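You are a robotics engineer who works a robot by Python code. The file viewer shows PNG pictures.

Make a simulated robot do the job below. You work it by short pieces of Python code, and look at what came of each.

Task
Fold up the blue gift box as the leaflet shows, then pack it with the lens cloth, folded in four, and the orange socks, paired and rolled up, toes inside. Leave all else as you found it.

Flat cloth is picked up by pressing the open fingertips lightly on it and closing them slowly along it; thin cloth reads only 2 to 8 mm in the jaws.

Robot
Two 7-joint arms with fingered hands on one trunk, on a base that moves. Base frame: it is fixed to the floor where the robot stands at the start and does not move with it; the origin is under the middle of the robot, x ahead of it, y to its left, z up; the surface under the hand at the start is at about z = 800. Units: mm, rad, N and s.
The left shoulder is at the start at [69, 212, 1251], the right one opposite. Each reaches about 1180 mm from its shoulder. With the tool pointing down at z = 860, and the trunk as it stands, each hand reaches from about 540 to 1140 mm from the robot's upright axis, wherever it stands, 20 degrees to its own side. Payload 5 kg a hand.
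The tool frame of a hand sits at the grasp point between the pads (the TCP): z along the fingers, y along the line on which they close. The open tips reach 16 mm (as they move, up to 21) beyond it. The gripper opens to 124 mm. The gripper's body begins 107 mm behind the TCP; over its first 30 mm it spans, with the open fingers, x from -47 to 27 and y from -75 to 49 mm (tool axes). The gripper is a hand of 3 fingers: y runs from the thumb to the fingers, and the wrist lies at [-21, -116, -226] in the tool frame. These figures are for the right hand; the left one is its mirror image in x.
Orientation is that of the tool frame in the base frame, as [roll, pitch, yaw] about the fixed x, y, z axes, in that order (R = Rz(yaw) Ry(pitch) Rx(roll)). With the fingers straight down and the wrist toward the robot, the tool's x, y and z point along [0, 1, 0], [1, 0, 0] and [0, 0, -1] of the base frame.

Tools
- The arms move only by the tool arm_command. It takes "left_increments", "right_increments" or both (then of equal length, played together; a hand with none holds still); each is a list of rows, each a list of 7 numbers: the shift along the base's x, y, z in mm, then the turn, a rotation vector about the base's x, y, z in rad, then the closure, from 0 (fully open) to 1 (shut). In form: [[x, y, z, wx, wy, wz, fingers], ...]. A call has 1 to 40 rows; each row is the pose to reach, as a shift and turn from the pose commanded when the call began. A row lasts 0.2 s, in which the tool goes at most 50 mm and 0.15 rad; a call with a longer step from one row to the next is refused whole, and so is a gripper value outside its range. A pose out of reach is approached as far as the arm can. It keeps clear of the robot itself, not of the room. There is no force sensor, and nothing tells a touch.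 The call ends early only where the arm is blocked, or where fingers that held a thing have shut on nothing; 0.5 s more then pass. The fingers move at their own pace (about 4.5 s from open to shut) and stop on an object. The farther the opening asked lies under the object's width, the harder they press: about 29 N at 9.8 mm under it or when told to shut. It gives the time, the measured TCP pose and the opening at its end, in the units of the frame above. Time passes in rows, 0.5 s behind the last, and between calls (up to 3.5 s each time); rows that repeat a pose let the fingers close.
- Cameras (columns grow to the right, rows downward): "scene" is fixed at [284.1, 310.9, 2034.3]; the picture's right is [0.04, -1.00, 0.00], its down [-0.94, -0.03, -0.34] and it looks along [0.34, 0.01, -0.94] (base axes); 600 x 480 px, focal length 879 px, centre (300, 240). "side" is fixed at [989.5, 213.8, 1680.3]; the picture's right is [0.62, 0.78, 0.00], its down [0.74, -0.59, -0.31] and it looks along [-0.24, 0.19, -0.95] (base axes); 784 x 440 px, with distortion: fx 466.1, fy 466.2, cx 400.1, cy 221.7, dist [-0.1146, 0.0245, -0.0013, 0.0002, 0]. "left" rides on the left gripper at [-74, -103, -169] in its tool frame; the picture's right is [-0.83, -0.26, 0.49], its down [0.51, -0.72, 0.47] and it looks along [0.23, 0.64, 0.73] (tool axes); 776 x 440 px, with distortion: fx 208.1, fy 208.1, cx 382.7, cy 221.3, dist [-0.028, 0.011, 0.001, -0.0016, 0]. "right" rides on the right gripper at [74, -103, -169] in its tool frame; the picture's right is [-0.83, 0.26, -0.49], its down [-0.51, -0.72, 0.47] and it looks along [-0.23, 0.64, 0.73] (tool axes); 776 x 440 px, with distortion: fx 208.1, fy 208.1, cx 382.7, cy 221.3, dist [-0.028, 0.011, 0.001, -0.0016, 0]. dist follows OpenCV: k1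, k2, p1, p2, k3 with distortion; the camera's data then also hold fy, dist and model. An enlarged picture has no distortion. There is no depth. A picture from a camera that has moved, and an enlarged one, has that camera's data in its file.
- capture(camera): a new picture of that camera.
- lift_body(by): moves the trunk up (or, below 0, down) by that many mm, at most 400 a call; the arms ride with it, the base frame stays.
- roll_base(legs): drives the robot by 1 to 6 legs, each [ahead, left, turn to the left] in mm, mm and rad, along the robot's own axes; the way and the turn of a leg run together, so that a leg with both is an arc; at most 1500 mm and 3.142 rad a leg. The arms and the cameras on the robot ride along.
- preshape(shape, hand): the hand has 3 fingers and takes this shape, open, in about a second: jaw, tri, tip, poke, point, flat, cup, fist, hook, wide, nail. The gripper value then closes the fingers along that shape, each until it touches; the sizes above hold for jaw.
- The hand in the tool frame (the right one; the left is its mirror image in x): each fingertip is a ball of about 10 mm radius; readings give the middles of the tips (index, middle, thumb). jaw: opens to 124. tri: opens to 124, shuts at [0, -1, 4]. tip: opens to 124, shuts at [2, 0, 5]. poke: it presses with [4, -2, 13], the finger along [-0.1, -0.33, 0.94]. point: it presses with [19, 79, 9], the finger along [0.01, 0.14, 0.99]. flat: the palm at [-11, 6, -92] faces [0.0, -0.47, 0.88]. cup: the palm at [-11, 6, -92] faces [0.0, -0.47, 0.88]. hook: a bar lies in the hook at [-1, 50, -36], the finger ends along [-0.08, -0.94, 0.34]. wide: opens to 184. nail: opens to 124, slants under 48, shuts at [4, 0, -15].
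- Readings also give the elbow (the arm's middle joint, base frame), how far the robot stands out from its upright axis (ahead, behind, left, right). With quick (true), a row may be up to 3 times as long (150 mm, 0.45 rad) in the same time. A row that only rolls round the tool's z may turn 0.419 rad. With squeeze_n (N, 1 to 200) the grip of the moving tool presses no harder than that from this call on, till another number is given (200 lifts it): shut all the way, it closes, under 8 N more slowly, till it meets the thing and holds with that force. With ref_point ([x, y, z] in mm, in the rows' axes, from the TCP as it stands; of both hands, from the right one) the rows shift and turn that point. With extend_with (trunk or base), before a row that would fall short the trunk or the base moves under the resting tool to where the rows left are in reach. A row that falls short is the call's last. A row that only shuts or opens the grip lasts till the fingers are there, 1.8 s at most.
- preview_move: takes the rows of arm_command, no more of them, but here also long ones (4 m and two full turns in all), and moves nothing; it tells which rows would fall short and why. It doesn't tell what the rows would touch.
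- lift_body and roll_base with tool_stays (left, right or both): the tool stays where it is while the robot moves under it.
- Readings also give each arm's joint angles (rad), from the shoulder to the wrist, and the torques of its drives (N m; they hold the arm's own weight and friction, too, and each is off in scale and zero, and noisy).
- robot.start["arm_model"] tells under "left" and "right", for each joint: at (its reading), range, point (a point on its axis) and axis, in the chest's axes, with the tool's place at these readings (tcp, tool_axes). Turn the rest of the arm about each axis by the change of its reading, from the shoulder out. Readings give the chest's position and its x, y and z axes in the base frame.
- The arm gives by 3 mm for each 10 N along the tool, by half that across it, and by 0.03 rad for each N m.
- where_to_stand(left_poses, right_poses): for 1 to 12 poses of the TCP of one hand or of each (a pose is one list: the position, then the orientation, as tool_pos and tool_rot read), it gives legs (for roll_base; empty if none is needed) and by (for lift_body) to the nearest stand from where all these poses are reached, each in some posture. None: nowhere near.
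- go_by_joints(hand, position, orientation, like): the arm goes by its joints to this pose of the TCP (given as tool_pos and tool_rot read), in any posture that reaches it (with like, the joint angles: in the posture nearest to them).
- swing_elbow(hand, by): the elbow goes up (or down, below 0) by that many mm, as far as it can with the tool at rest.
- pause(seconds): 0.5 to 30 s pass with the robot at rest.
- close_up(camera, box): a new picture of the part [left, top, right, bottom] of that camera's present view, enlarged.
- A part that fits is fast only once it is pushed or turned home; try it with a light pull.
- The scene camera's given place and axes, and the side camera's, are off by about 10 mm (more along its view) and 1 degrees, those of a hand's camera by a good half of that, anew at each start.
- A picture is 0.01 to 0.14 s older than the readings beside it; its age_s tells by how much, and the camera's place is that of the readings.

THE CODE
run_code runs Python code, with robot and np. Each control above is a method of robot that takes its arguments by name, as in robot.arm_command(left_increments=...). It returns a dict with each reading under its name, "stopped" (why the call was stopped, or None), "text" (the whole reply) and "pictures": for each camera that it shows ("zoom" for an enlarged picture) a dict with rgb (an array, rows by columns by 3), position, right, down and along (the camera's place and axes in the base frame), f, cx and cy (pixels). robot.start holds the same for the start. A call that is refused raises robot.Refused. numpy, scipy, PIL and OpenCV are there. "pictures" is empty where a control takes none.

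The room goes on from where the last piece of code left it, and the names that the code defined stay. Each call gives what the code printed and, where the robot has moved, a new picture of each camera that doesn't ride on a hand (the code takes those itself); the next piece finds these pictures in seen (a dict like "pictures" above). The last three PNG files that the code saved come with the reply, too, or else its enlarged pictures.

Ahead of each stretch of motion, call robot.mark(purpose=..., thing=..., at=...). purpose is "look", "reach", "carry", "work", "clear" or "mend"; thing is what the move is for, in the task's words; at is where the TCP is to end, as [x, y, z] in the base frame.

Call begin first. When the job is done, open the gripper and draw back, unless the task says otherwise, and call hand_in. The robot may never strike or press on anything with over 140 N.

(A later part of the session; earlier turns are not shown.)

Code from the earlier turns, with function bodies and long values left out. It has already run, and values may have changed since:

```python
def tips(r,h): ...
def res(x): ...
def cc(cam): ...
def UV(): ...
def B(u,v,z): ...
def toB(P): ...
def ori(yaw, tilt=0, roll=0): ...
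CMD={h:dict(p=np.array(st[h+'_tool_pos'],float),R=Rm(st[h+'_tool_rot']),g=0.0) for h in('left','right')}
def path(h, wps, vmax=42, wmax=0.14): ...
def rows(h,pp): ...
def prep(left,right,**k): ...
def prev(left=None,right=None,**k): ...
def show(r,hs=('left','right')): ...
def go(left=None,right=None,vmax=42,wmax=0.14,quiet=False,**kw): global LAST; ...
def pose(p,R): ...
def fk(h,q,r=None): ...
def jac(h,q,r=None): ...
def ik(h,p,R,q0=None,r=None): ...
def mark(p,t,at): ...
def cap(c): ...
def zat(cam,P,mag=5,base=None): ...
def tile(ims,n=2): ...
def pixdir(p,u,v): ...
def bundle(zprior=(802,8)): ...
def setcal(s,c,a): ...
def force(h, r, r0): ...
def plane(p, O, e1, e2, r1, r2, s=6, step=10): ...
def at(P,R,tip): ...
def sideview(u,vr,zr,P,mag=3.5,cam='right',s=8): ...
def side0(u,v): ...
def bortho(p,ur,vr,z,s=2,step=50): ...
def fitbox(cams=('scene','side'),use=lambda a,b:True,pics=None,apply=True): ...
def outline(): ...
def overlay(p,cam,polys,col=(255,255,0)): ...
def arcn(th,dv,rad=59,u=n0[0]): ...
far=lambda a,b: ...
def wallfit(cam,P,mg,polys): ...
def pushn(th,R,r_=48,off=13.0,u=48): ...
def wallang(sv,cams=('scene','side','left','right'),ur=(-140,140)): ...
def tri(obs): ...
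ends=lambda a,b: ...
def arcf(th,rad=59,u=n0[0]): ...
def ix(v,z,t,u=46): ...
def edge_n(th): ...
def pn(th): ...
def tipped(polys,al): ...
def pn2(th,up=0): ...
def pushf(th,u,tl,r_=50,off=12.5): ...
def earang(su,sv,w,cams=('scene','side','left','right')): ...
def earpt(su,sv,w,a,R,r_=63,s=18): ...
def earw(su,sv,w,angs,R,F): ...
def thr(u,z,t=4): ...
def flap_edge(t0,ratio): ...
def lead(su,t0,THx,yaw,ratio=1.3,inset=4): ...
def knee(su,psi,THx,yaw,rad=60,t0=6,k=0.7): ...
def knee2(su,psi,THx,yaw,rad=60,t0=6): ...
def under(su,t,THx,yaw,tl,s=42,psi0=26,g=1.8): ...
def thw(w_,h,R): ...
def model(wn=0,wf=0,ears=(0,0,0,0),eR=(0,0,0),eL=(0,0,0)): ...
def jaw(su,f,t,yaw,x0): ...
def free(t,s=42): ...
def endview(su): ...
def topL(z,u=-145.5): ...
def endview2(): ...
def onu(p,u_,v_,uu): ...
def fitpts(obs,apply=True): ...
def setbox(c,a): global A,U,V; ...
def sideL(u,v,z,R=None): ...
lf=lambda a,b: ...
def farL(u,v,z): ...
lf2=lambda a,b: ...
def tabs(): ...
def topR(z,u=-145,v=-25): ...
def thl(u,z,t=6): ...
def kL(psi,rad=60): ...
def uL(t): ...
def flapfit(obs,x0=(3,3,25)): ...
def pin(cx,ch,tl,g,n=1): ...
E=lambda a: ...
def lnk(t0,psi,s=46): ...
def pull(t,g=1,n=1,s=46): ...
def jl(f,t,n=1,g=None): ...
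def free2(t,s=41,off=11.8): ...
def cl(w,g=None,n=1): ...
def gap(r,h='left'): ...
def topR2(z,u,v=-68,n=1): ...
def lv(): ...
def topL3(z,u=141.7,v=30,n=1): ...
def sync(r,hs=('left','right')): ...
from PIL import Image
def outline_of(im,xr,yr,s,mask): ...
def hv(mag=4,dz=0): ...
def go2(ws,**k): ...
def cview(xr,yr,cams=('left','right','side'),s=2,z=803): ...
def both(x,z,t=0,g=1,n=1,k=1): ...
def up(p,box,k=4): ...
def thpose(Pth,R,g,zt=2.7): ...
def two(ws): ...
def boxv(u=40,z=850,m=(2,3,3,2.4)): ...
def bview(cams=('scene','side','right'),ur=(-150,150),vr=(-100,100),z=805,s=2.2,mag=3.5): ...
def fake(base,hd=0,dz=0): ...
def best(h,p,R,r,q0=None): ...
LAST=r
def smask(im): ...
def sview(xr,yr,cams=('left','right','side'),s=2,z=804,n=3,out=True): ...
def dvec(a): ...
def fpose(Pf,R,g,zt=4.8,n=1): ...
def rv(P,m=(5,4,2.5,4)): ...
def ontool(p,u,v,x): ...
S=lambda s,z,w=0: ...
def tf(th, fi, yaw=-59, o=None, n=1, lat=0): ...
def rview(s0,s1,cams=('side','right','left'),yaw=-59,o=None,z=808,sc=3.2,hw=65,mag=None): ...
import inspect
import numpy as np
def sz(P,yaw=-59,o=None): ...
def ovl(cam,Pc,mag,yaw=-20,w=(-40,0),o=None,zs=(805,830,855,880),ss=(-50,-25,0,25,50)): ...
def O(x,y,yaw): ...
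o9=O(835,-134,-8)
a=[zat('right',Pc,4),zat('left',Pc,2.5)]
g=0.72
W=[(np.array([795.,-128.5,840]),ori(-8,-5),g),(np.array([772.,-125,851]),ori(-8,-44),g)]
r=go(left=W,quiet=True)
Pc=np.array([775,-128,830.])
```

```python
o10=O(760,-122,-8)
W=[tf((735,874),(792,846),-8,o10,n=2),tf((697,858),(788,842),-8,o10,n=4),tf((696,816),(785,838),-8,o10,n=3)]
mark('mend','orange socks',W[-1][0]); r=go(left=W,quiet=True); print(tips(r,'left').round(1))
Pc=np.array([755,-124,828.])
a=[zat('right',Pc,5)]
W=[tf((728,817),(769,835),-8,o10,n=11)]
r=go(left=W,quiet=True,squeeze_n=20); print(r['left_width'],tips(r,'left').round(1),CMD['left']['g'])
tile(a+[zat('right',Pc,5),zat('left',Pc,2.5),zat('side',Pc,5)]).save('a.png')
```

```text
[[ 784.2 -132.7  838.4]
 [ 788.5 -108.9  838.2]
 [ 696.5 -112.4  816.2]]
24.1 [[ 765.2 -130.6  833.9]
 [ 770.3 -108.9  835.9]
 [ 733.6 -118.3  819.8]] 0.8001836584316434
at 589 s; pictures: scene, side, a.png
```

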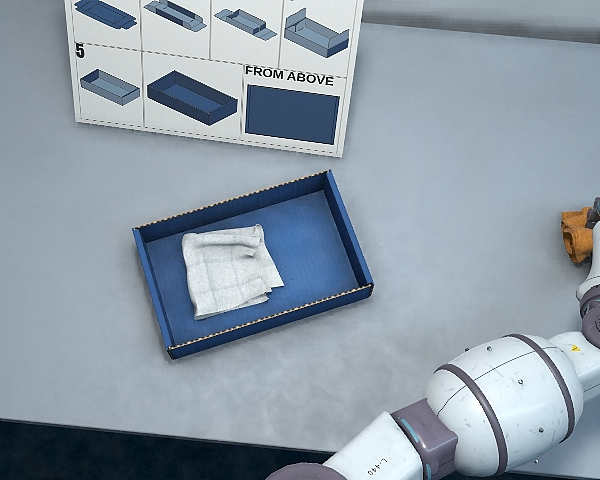

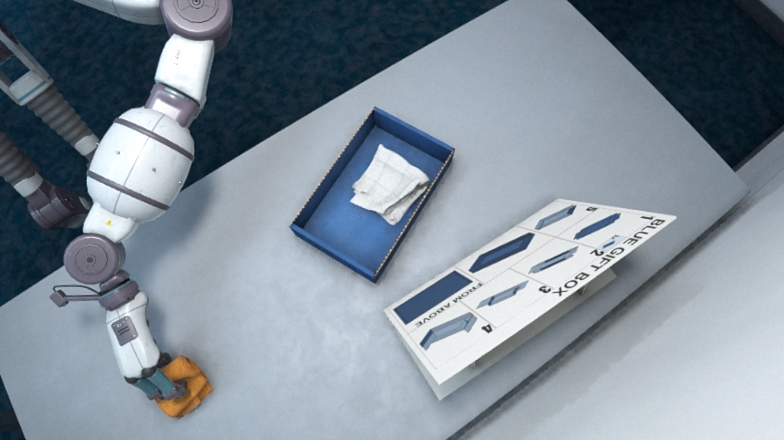

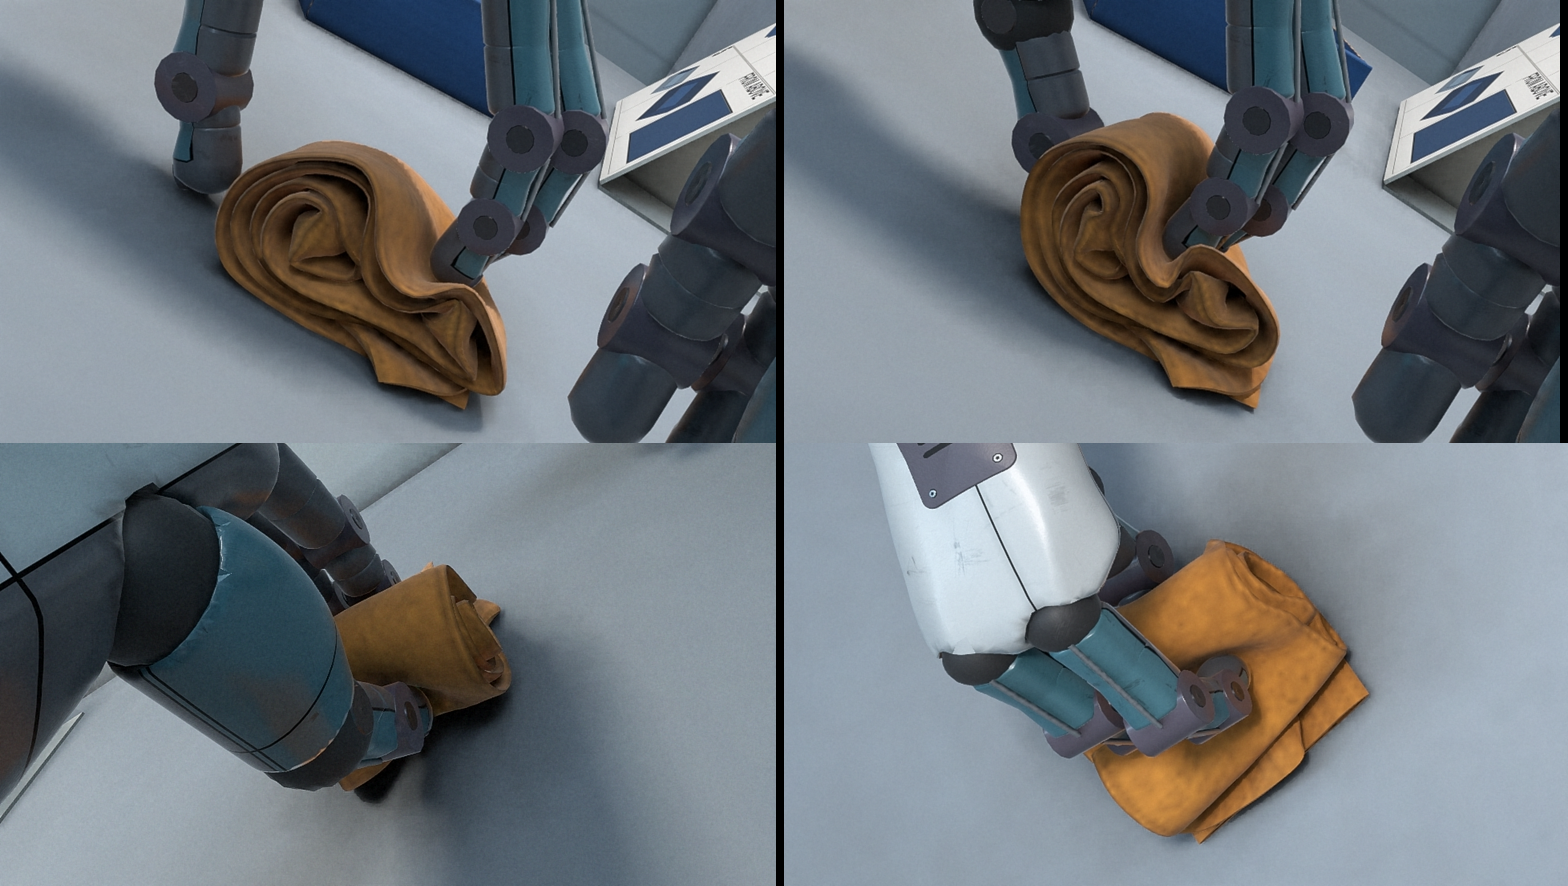

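```python
print(CMD['left']['p'])
g=0.83
W=[(np.array([756.,-120,850]),ori(-8,22),g,2),(np.array([765.,-105,935]),ori(-4,14),g,4)]
mark('carry','orange socks',B(-85,-8,838)); r=go(left=W,quiet=True); print(r['left_width'],tips(r,'left').round(1))
Pc=np.array([765,-105,895.])
Image.fromarray(ovl('right',Pc,3.2,yaw=-4,w=(-42,),zs=(830,855,880,905,930,955))).save('a.png')
tile([zat('side',Pc,4),zat('left',Pc,2),zat('scene',Pc,4)]).save('b.png')
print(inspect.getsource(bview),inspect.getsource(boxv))
bview(('scene','side')).save('c.png')
```

```text
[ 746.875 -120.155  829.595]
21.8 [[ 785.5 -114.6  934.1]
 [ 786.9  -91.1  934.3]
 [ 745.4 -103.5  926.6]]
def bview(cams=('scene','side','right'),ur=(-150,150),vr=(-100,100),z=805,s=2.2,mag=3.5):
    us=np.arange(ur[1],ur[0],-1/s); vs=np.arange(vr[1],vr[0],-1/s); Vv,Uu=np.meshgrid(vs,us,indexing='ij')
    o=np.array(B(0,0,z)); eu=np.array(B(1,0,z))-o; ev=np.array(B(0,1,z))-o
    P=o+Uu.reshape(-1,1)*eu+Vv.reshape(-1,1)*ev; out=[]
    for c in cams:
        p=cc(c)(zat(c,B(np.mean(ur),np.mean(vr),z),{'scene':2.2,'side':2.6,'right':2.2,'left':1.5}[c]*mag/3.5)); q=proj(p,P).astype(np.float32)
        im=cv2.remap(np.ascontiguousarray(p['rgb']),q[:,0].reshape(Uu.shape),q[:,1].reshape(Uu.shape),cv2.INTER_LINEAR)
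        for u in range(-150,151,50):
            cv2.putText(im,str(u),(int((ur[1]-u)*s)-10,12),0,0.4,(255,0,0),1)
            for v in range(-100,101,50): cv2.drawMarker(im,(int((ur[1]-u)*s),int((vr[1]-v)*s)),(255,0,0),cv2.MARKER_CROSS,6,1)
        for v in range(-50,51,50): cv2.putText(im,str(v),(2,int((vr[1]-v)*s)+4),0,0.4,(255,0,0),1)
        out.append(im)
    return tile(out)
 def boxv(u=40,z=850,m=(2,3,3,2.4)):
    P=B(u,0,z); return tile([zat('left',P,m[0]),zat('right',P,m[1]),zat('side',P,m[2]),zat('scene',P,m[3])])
at 593 s; pictures: scene, side, a.png, b.png, c.png
```

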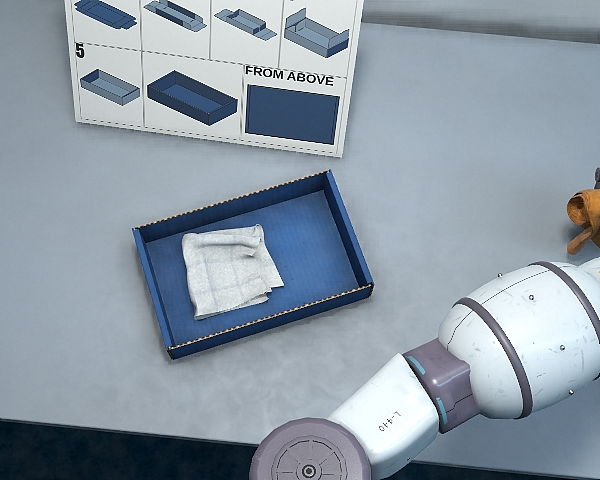

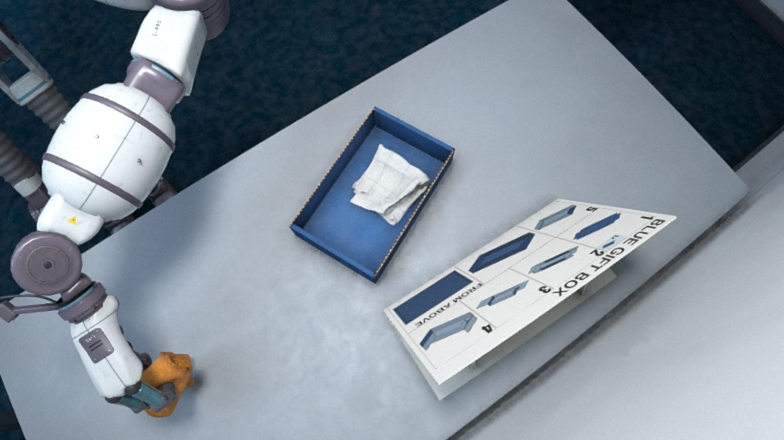

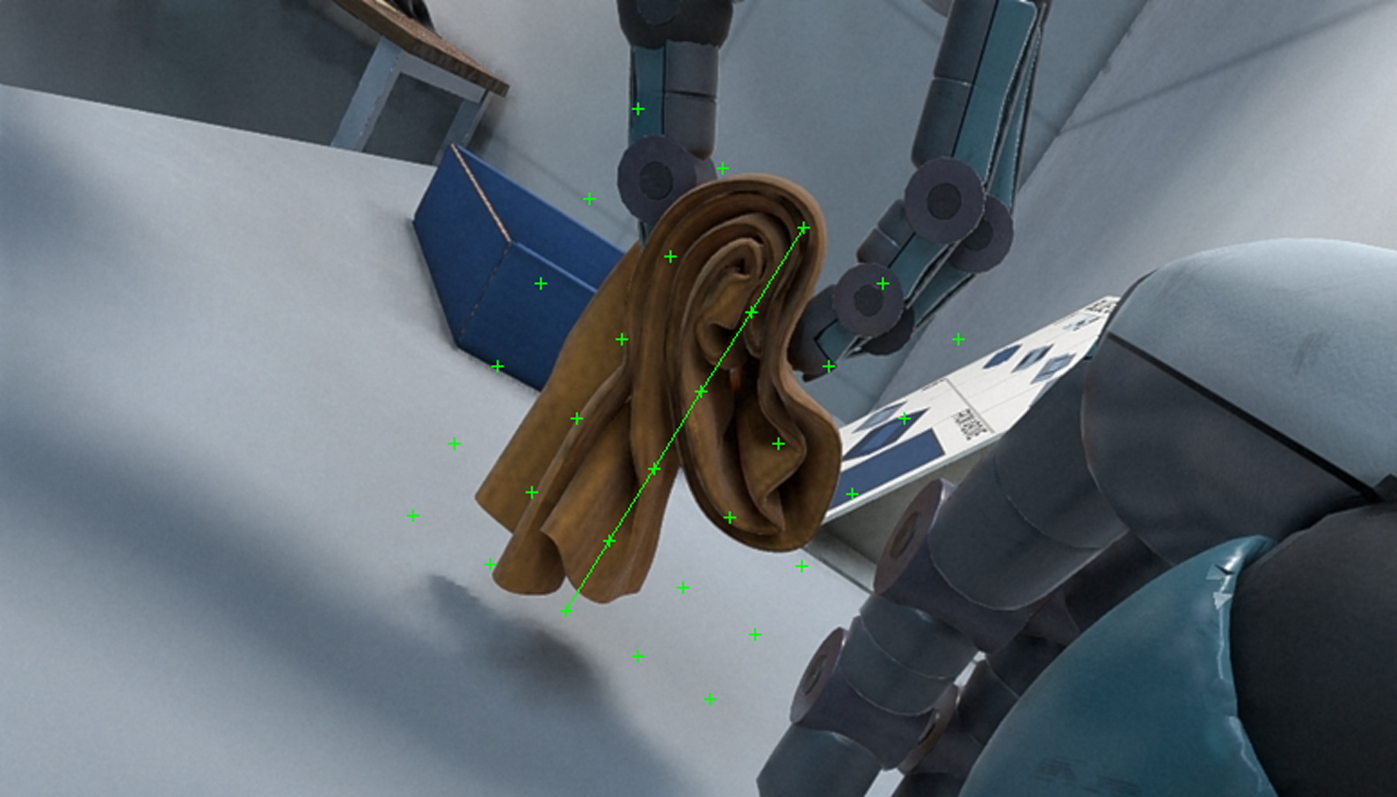

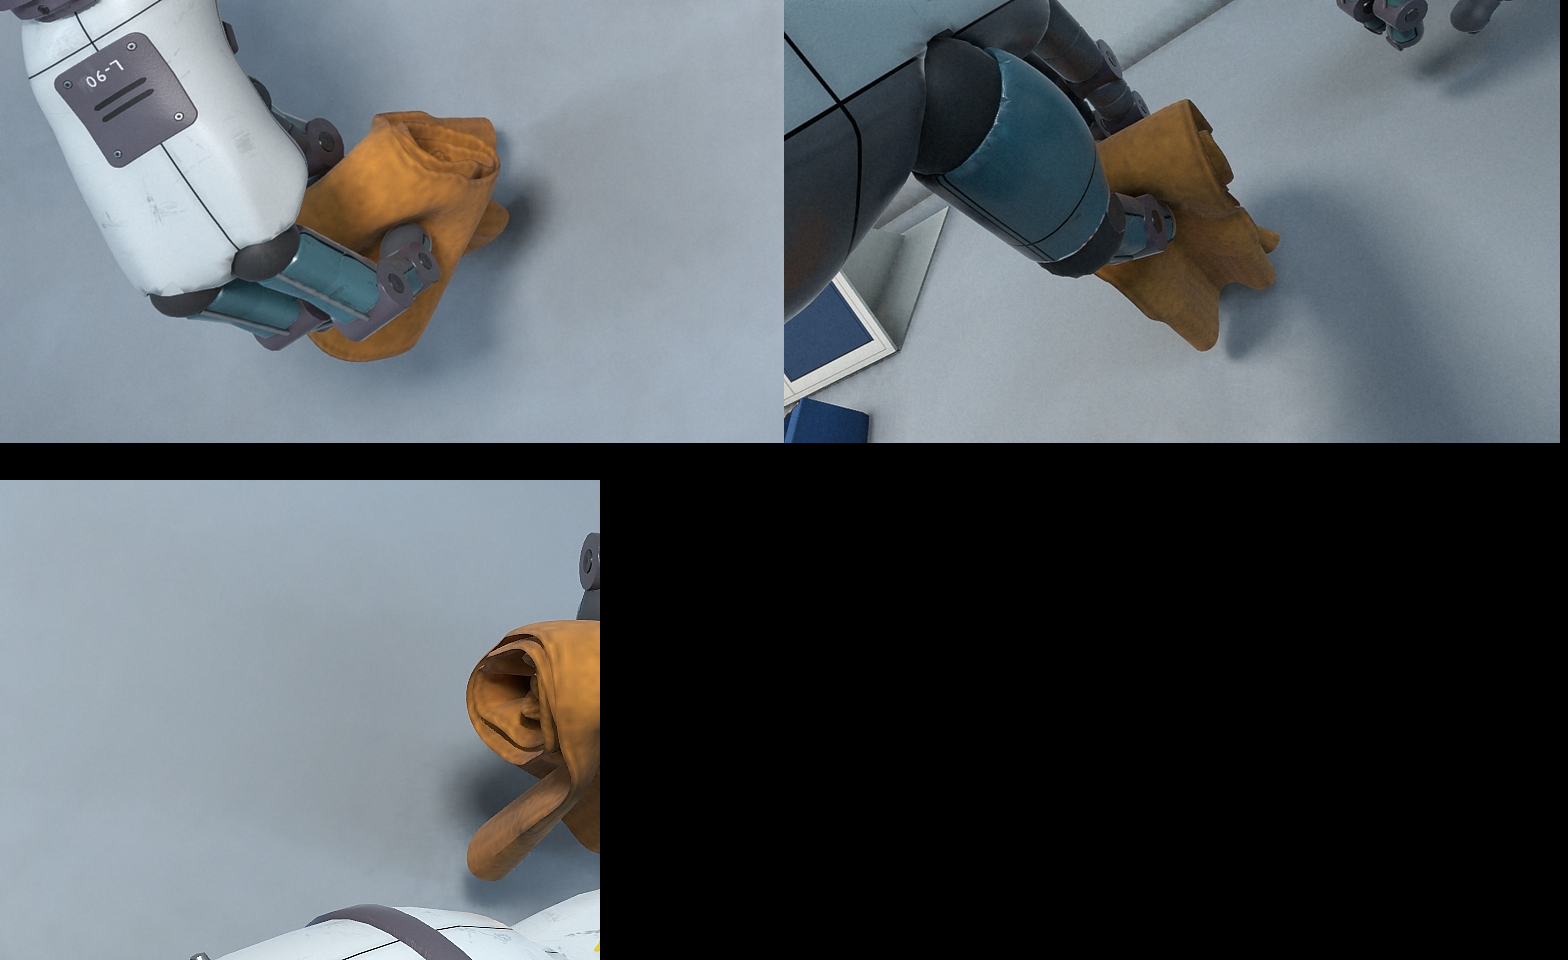

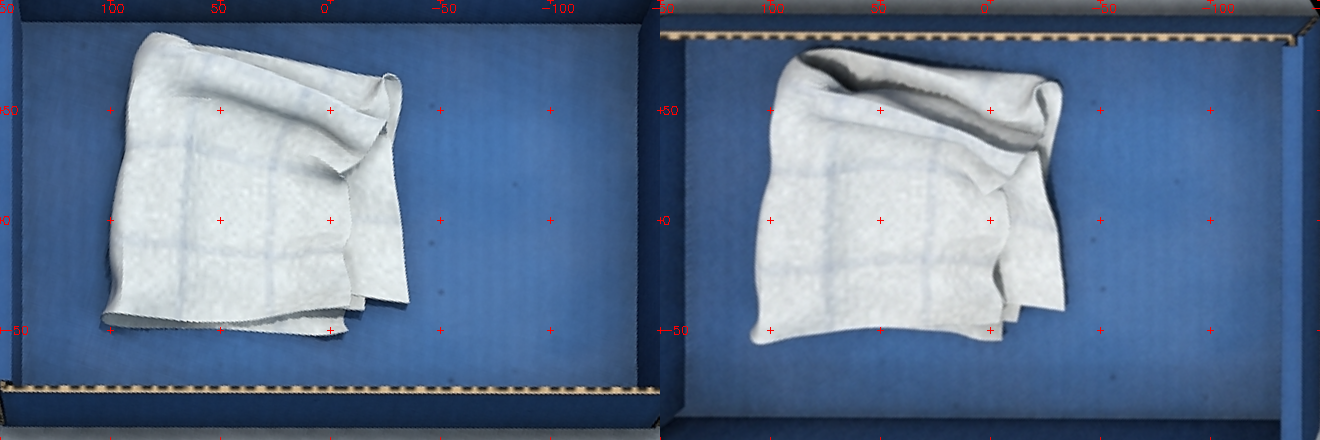

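```python
W=[(np.array([768.,20,985]),ori(4,16),g),(np.array([770.,200,992]),ori(15,20),g),(np.array(B(-86,48,985)),ori(20.5,22),g),(np.array(B(-83,48,950)),ori(20.5,22),g,2),(np.array(B(-83,46,914)),ori(20.5,22),g,2)]
prev(left=W+[(np.array(B(-85,-8,838)),ori(20.5,5),g)])
for w in W: print(np.round(w[0]), np.round(best('left',w[0],w[1],LAST)[0],2),np.round(best('left',w[0],w[1],LAST)[1:3],2),best('left',w[0],w[1],LAST)[3].round())
print(best('left',np.array(B(-85,-8,838)),ori(20.5,5),LAST))
```

```text
19 rows: every row is in reach
left fingertips at the last pose, as now bent (base frame): [[741.0, 299.0, 835.0], [733.0, 322.0, 835.0], [700.0, 293.0, 834.0]]
[768.  20. 985.] [ 1.72  0.91 -1.35  1.86  0.56 -1.14  1.17] [0.   0.65] [ 300.  361. 1161.]
[770. 200. 992.] [ 1.57  1.11 -1.16  1.82  0.5  -1.07  1.15] [0.   0.69] [ 216.  418. 1155.]
[771. 318. 985.] [ 1.41  1.19 -0.99  1.71  0.49 -0.96  1.1 ] [0.  0.8] [ 173.  436. 1146.]
[770. 321. 950.] [ 1.35  1.17 -0.98  1.69  0.43 -0.92  1.13] [0.   0.82] [ 170.  434. 1132.]
[768. 320. 914.] [ 1.29  1.16 -0.97  1.67  0.38 -0.89  1.17] [0.   0.84] [ 168.  430. 1118.]
(array([ 1.378,  1.16 , -1.137,  1.642,  0.683, -0.964,  1.052]), np.float64(0.00032233302597755025), np.float64(0.8708998298576129), array([ 177.321,  429.677, 1128.562]))
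at 593 s; pictures: scene, side
```

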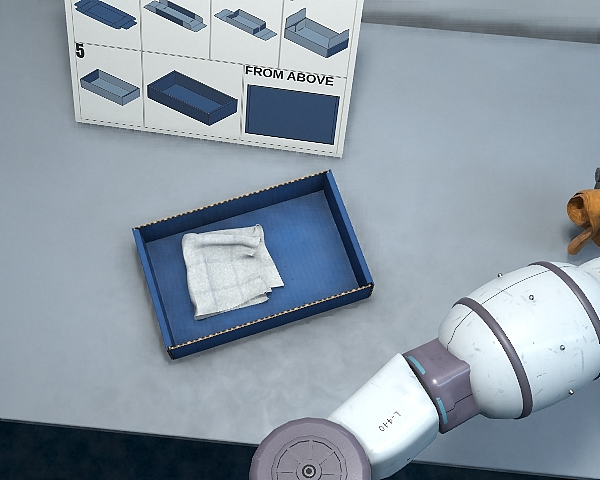

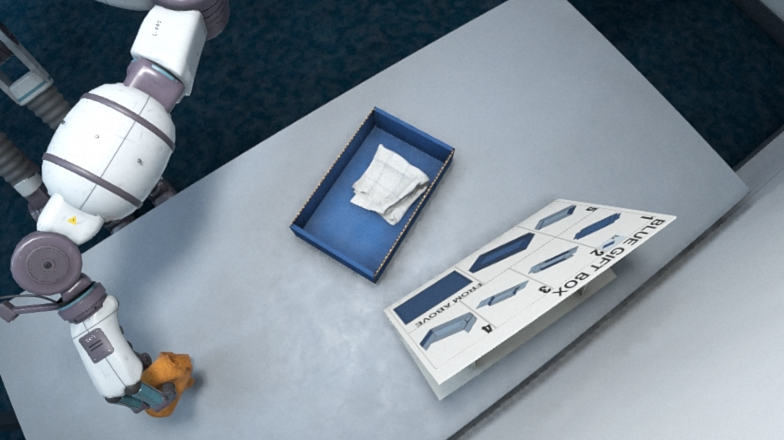

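```python
mark('carry','orange socks',B(-85,-8,838)); r=go(left=W); 
Pc=np.array(B(-85,30,850))
tile([zat('side',Pc,4),zat('left',Pc,2),zat('scene',Pc,3),zat('right',Pc,6)]).save('a.png')
```

```text
t 596.5
left [769.1, 321.0, 913.8] err [ 0.8  0.6 -0.2] [ 0.004  0.003 -0.007] w 23.2 tips [[-8.4, 19.7, 4.0], [15.8, 20.5, 5.2], [0.0, -19.5, 3.4]] 
   q [1.604, 1.204, -1.388, 1.67, 0.386, -0.834, 1.325] tau [30.64, 12.19, 16.55, 1.54, -2.11, 0.44, 0.1]
at 597 s; pictures: scene, side, a.png
```

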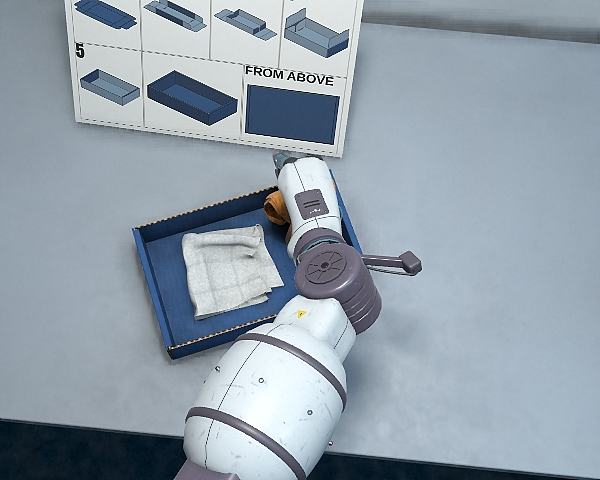

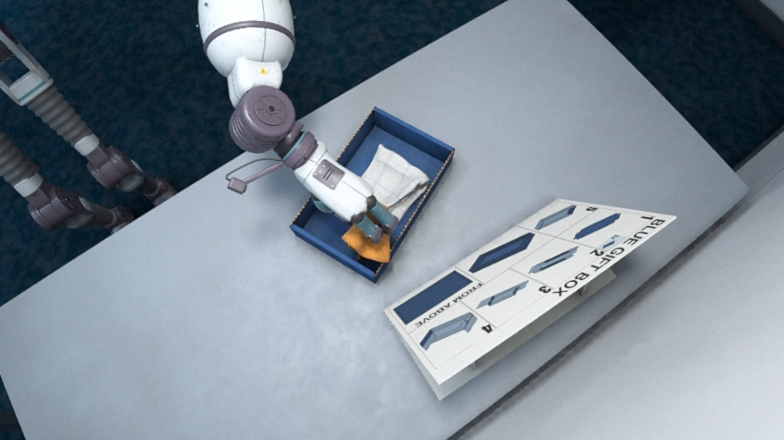

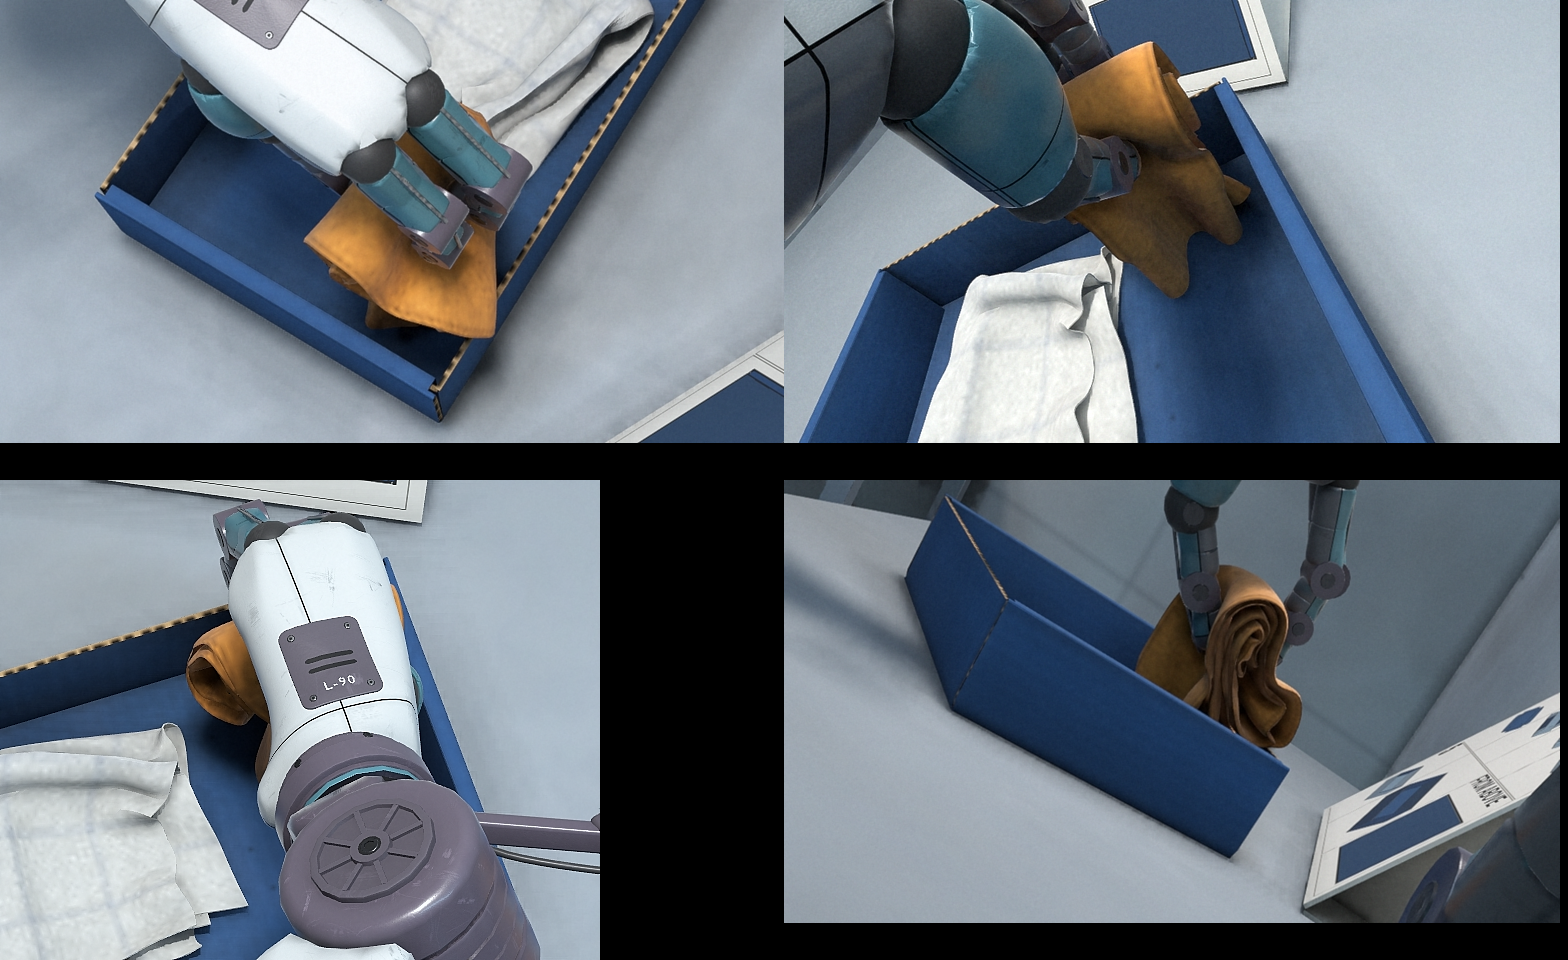

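```python
W=[(np.array(B(-83,34,903)),ori(20.5,24),g,2),(np.array(B(-83,8,890)),ori(20.5,24),g,2),(np.array(B(-83,-18,874)),ori(20.5,20),g,2)]
r=go(left=W); 
Pc=np.array(B(-85,0,840))
tile([zat('side',Pc,4),zat('left',Pc,2),zat('scene',Pc,3),zat('right',Pc,6)]).save('a.png')
```

```text
t 600.2
left [709.4, 298.7, 874.7] err [1.1 0.7 0.7] [-0.001 -0.002 -0.006] w 18.0 tips [[-6.8, 19.8, 5.0], [16.1, 18.9, 4.5], [0.0, -20.9, 4.3]] 
   q [1.545, 1.271, -1.422, 1.812, 0.309, -0.874, 1.45] tau [27.29, 13.67, 15.86, 1.87, -2.21, 0.39, 0.12]
at 600 s; pictures: scene, side, a.png
```

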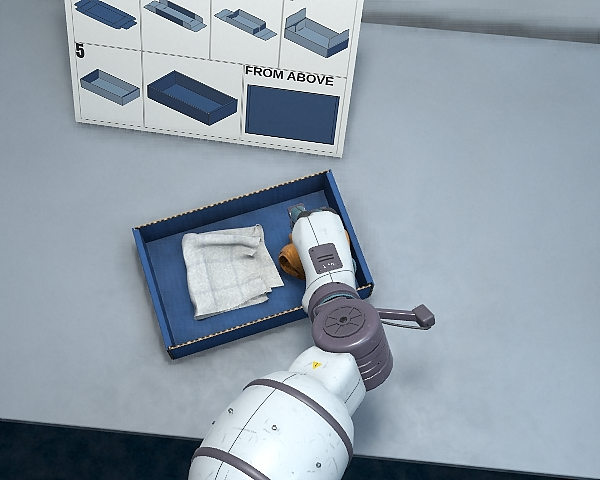

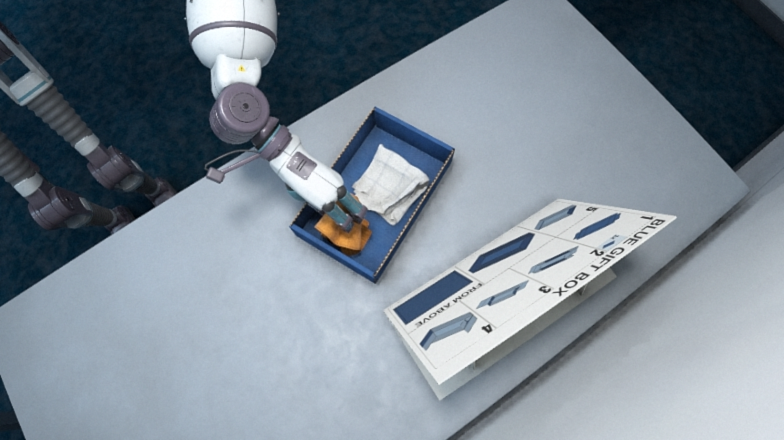

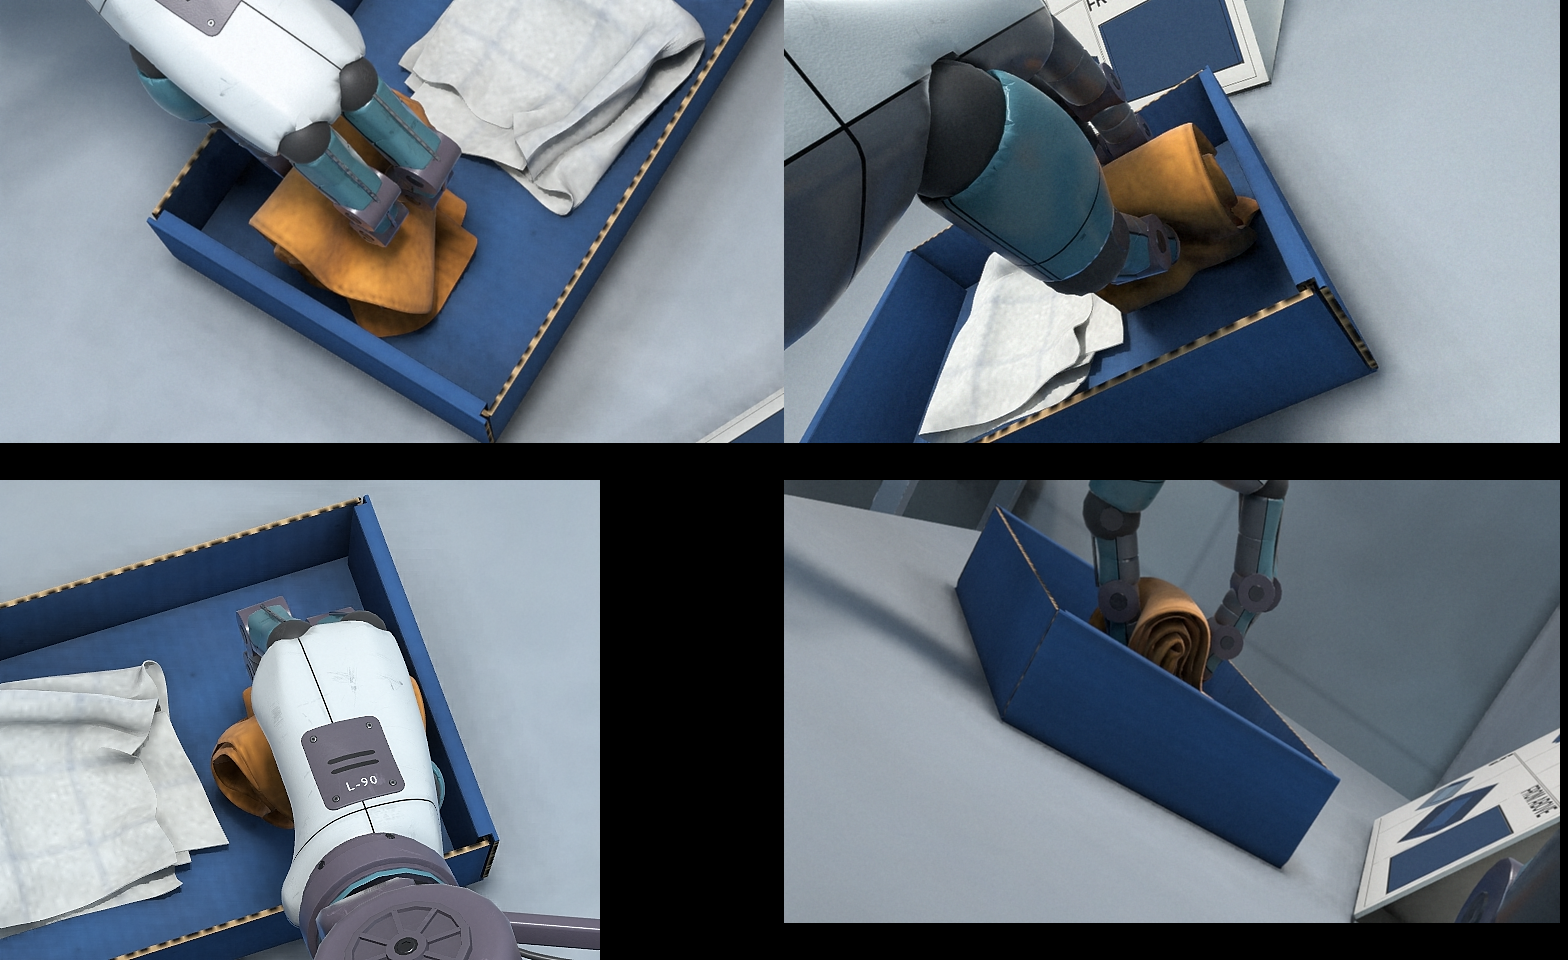

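```python
W=[(np.array(B(-84,-28,858)),ori(20.5,16),g,2),(np.array(B(-85,-27,841)),ori(20.5,9),g,2)]
r=go(left=W); 
Pc=np.array(B(-85,-5,830))
tile([zat('side',Pc,5),zat('left',Pc,2),zat('scene',Pc,4)]).save('a.png')
```

```text
t 601.5
left [701.2, 293.7, 841.7] err [0.6 0.7 0.7] [-0.003  0.003 -0.006] w 17.7 tips [[-6.8, 19.8, 5.0], [16.1, 18.9, 4.5], [0.0, -20.9, 4.3]] 
   q [1.578, 1.232, -1.44, 1.733, 0.59, -0.89, 1.253] tau [28.6, 13.35, 15.49, 2.07, -2.07, 0.5, 0.14]
at 601 s; pictures: scene, side, a.png
```

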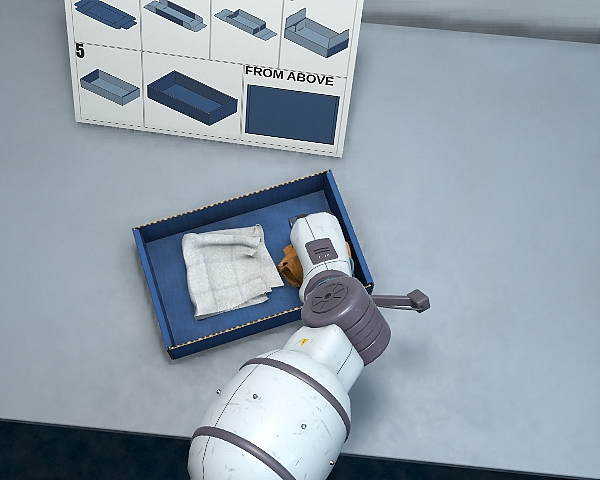

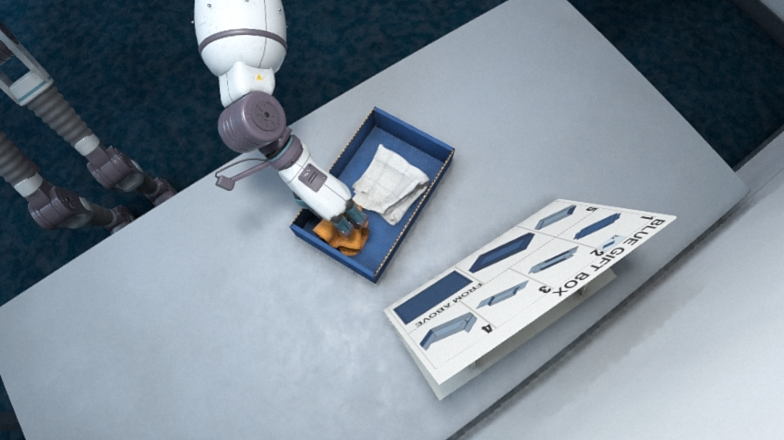

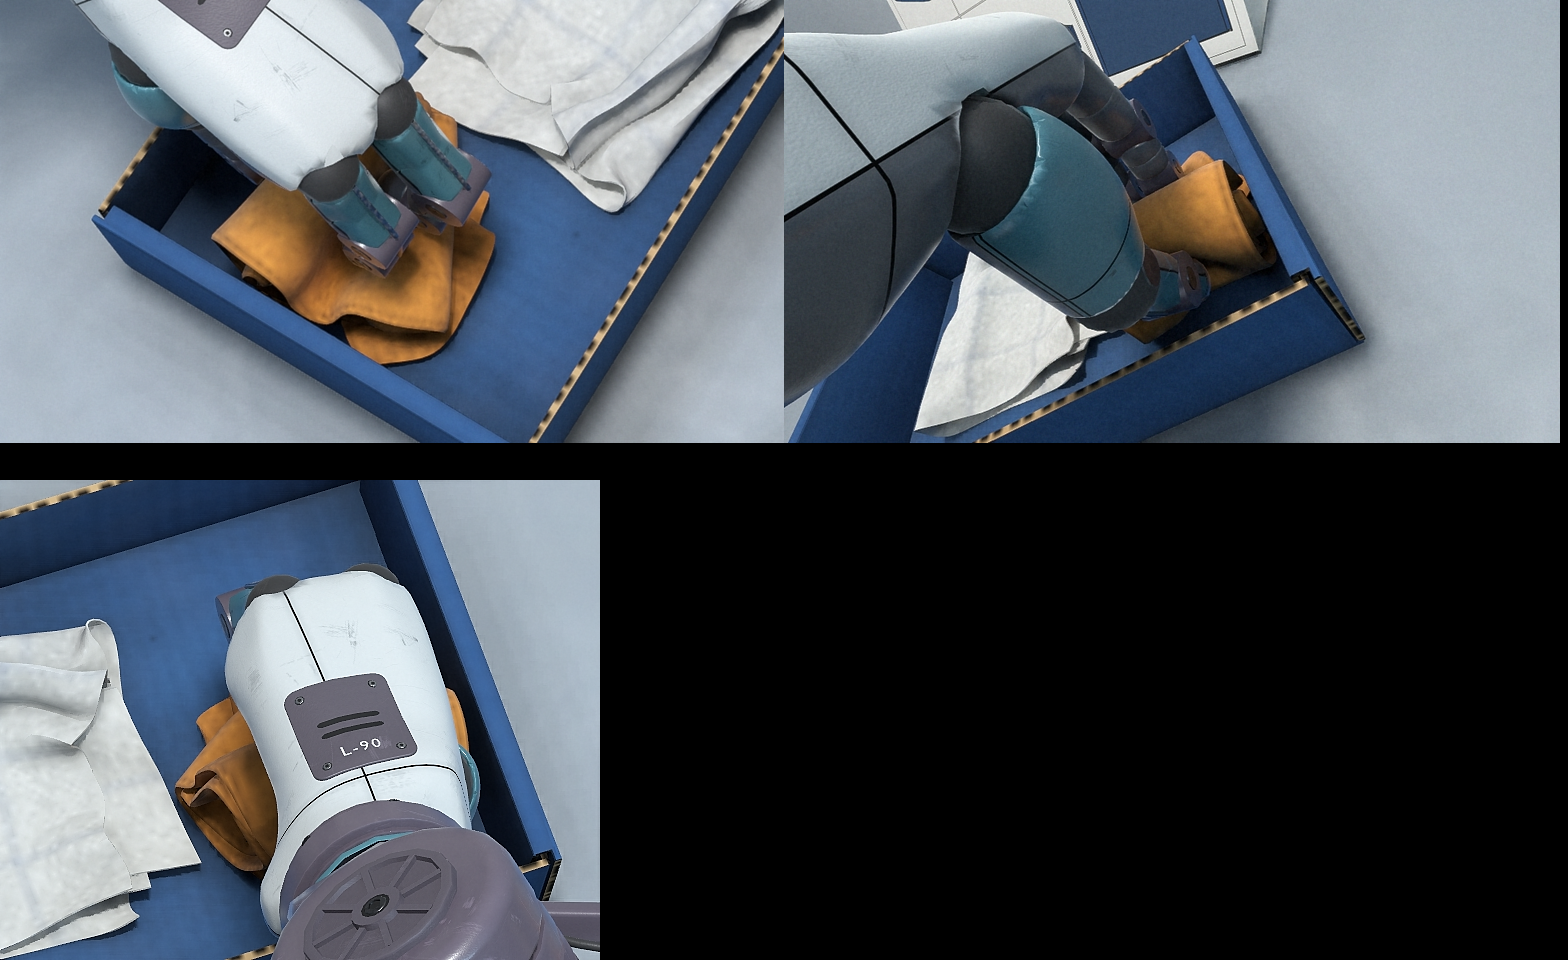

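```python
W=[(np.array(B(-85,-17,847)),ori(20.5,-8),g,2),(np.array(B(-85,-2,849)),ori(20.5,-26),g,3)]
prev(left=W)
mark('work','orange socks',W[-1][0]); r=go(left=W); 
Pc=np.array(B(-85,5,830))
tile([zat('side',Pc,5),zat('left',Pc,2),zat('scene',Pc,4),zat('right',Pc,6)]).save('a.png')
```

```text
6 rows: every row is in reach
left fingertips at the last pose, as now bent (base frame): [[742.0, 300.0, 836.0], [733.0, 322.0, 837.0], [705.0, 295.0, 855.0]]
t 603.0
left [725.1, 302.2, 849.6] err [1.1 0.5 0.6] [-0.005 -0.    -0.002] w 17.7 tips [[-8.7, 18.8, 6.1], [16.1, 18.9, 4.5], [0.0, -20.9, 4.3]] 
   q [1.74, 0.979, -1.422, 1.197, 1.351, -1.264, 0.597] tau [38.42, 7.85, 14.66, 0.62, -1.06, 0.67, -0.04]
at 603 s; pictures: scene, side, a.png
```

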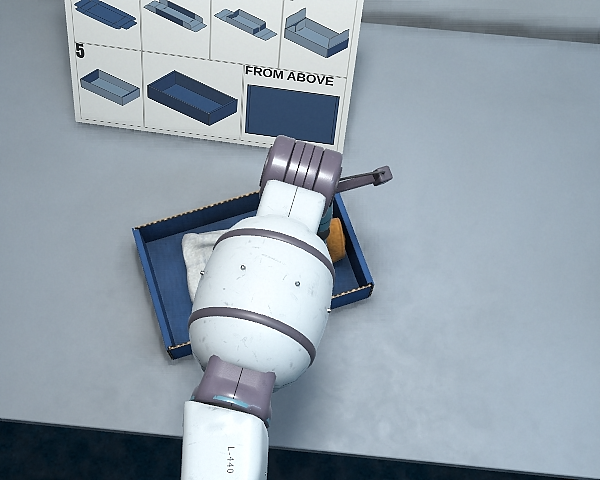

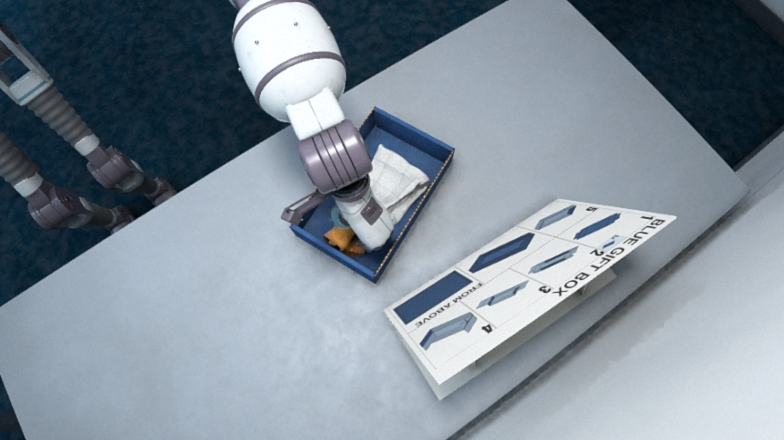

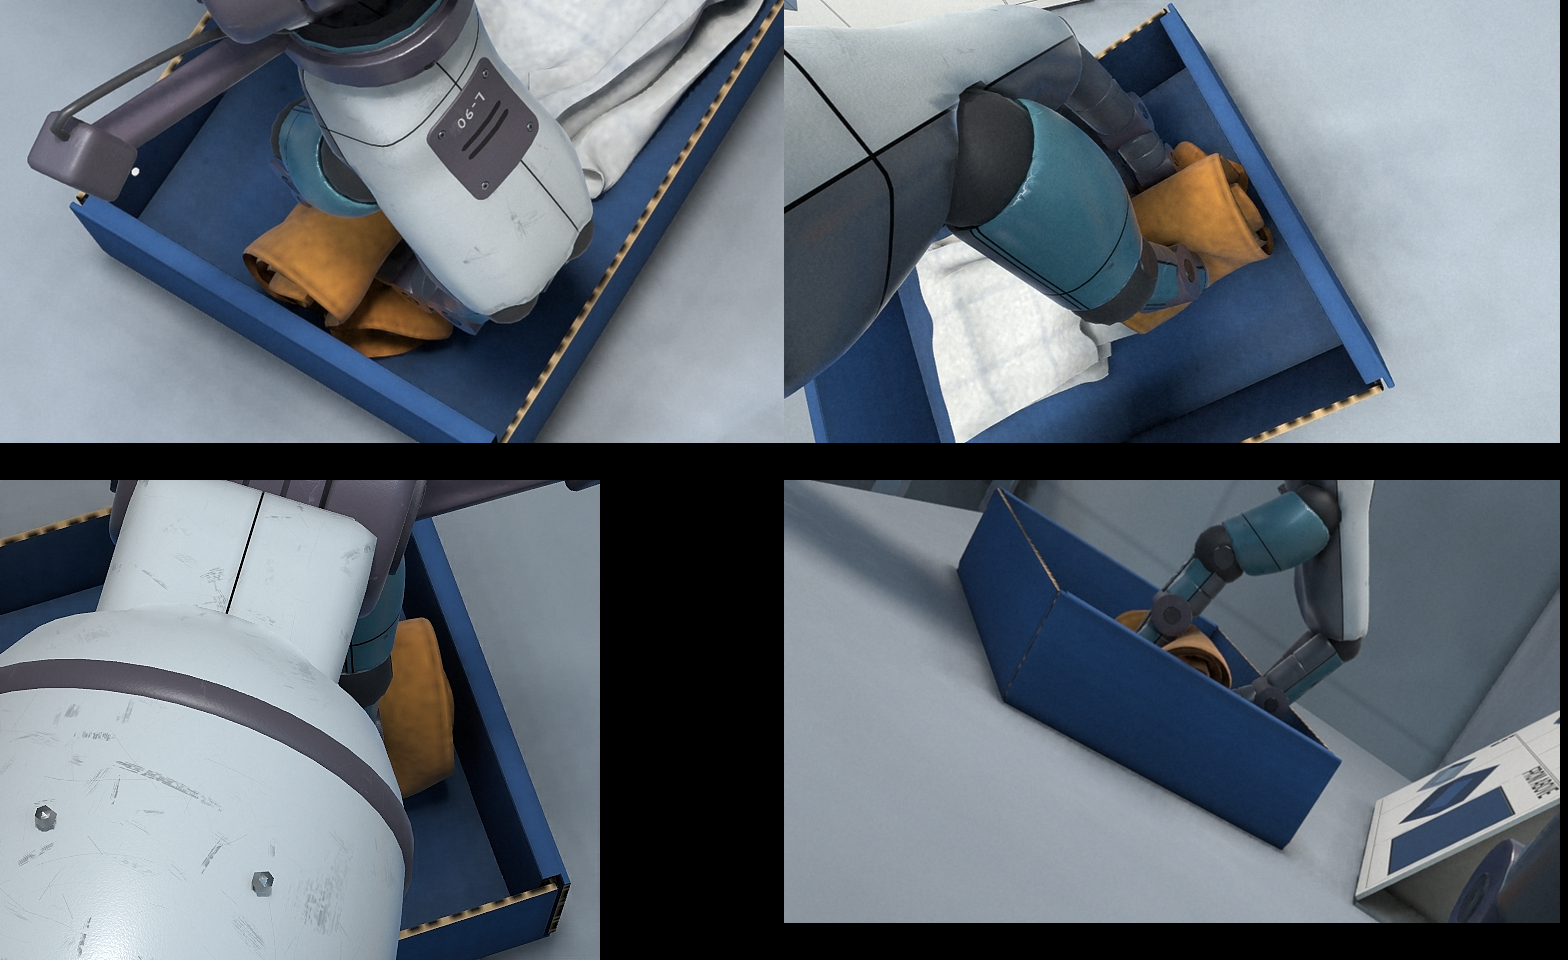

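```python
ob=np.array(B(-85,0,0.))
W=[tf((-24,854),(34,840),20.5,ob,n=3),tf((-32,853),(49,846),20.5,ob,n=4),tf((-34,880),(52,878),20.5,ob,n=2),tf((-45,925),(41,928),20.5,ob,n=2)]
prev(left=W)
mark('clear','orange socks',W[-1][0]); r=go(left=W); 
Pc=np.array(B(-85,5,830))
tile([zat('side',Pc,5),zat('left',Pc,2.5),zat('scene',Pc,4),zat('right',Pc,6)]).save('a.png')
```

```text
11 rows: every row is in reach
left fingertips at the last pose, as now bent (base frame): [[746.0, 302.0, 927.0], [737.0, 324.0, 927.0], [705.0, 295.0, 926.0]]
t 605.8
left [723.8, 302.3, 931.3] err [-0.   0.6  0.8] [-0.     0.001 -0.004] w 64.4 tips [[-8.6, 42.3, 4.6], [16.2, 42.1, 5.0], [-0.2, -44.1, 3.1]] 
   q [1.73, 1.211, -1.396, 1.669, 0.881, -1.03, 0.998] tau [29.96, 8.06, 16.75, 1.5, -1.88, 1.03, 0.05]
at 606 s; pictures: scene, side, a.png
```

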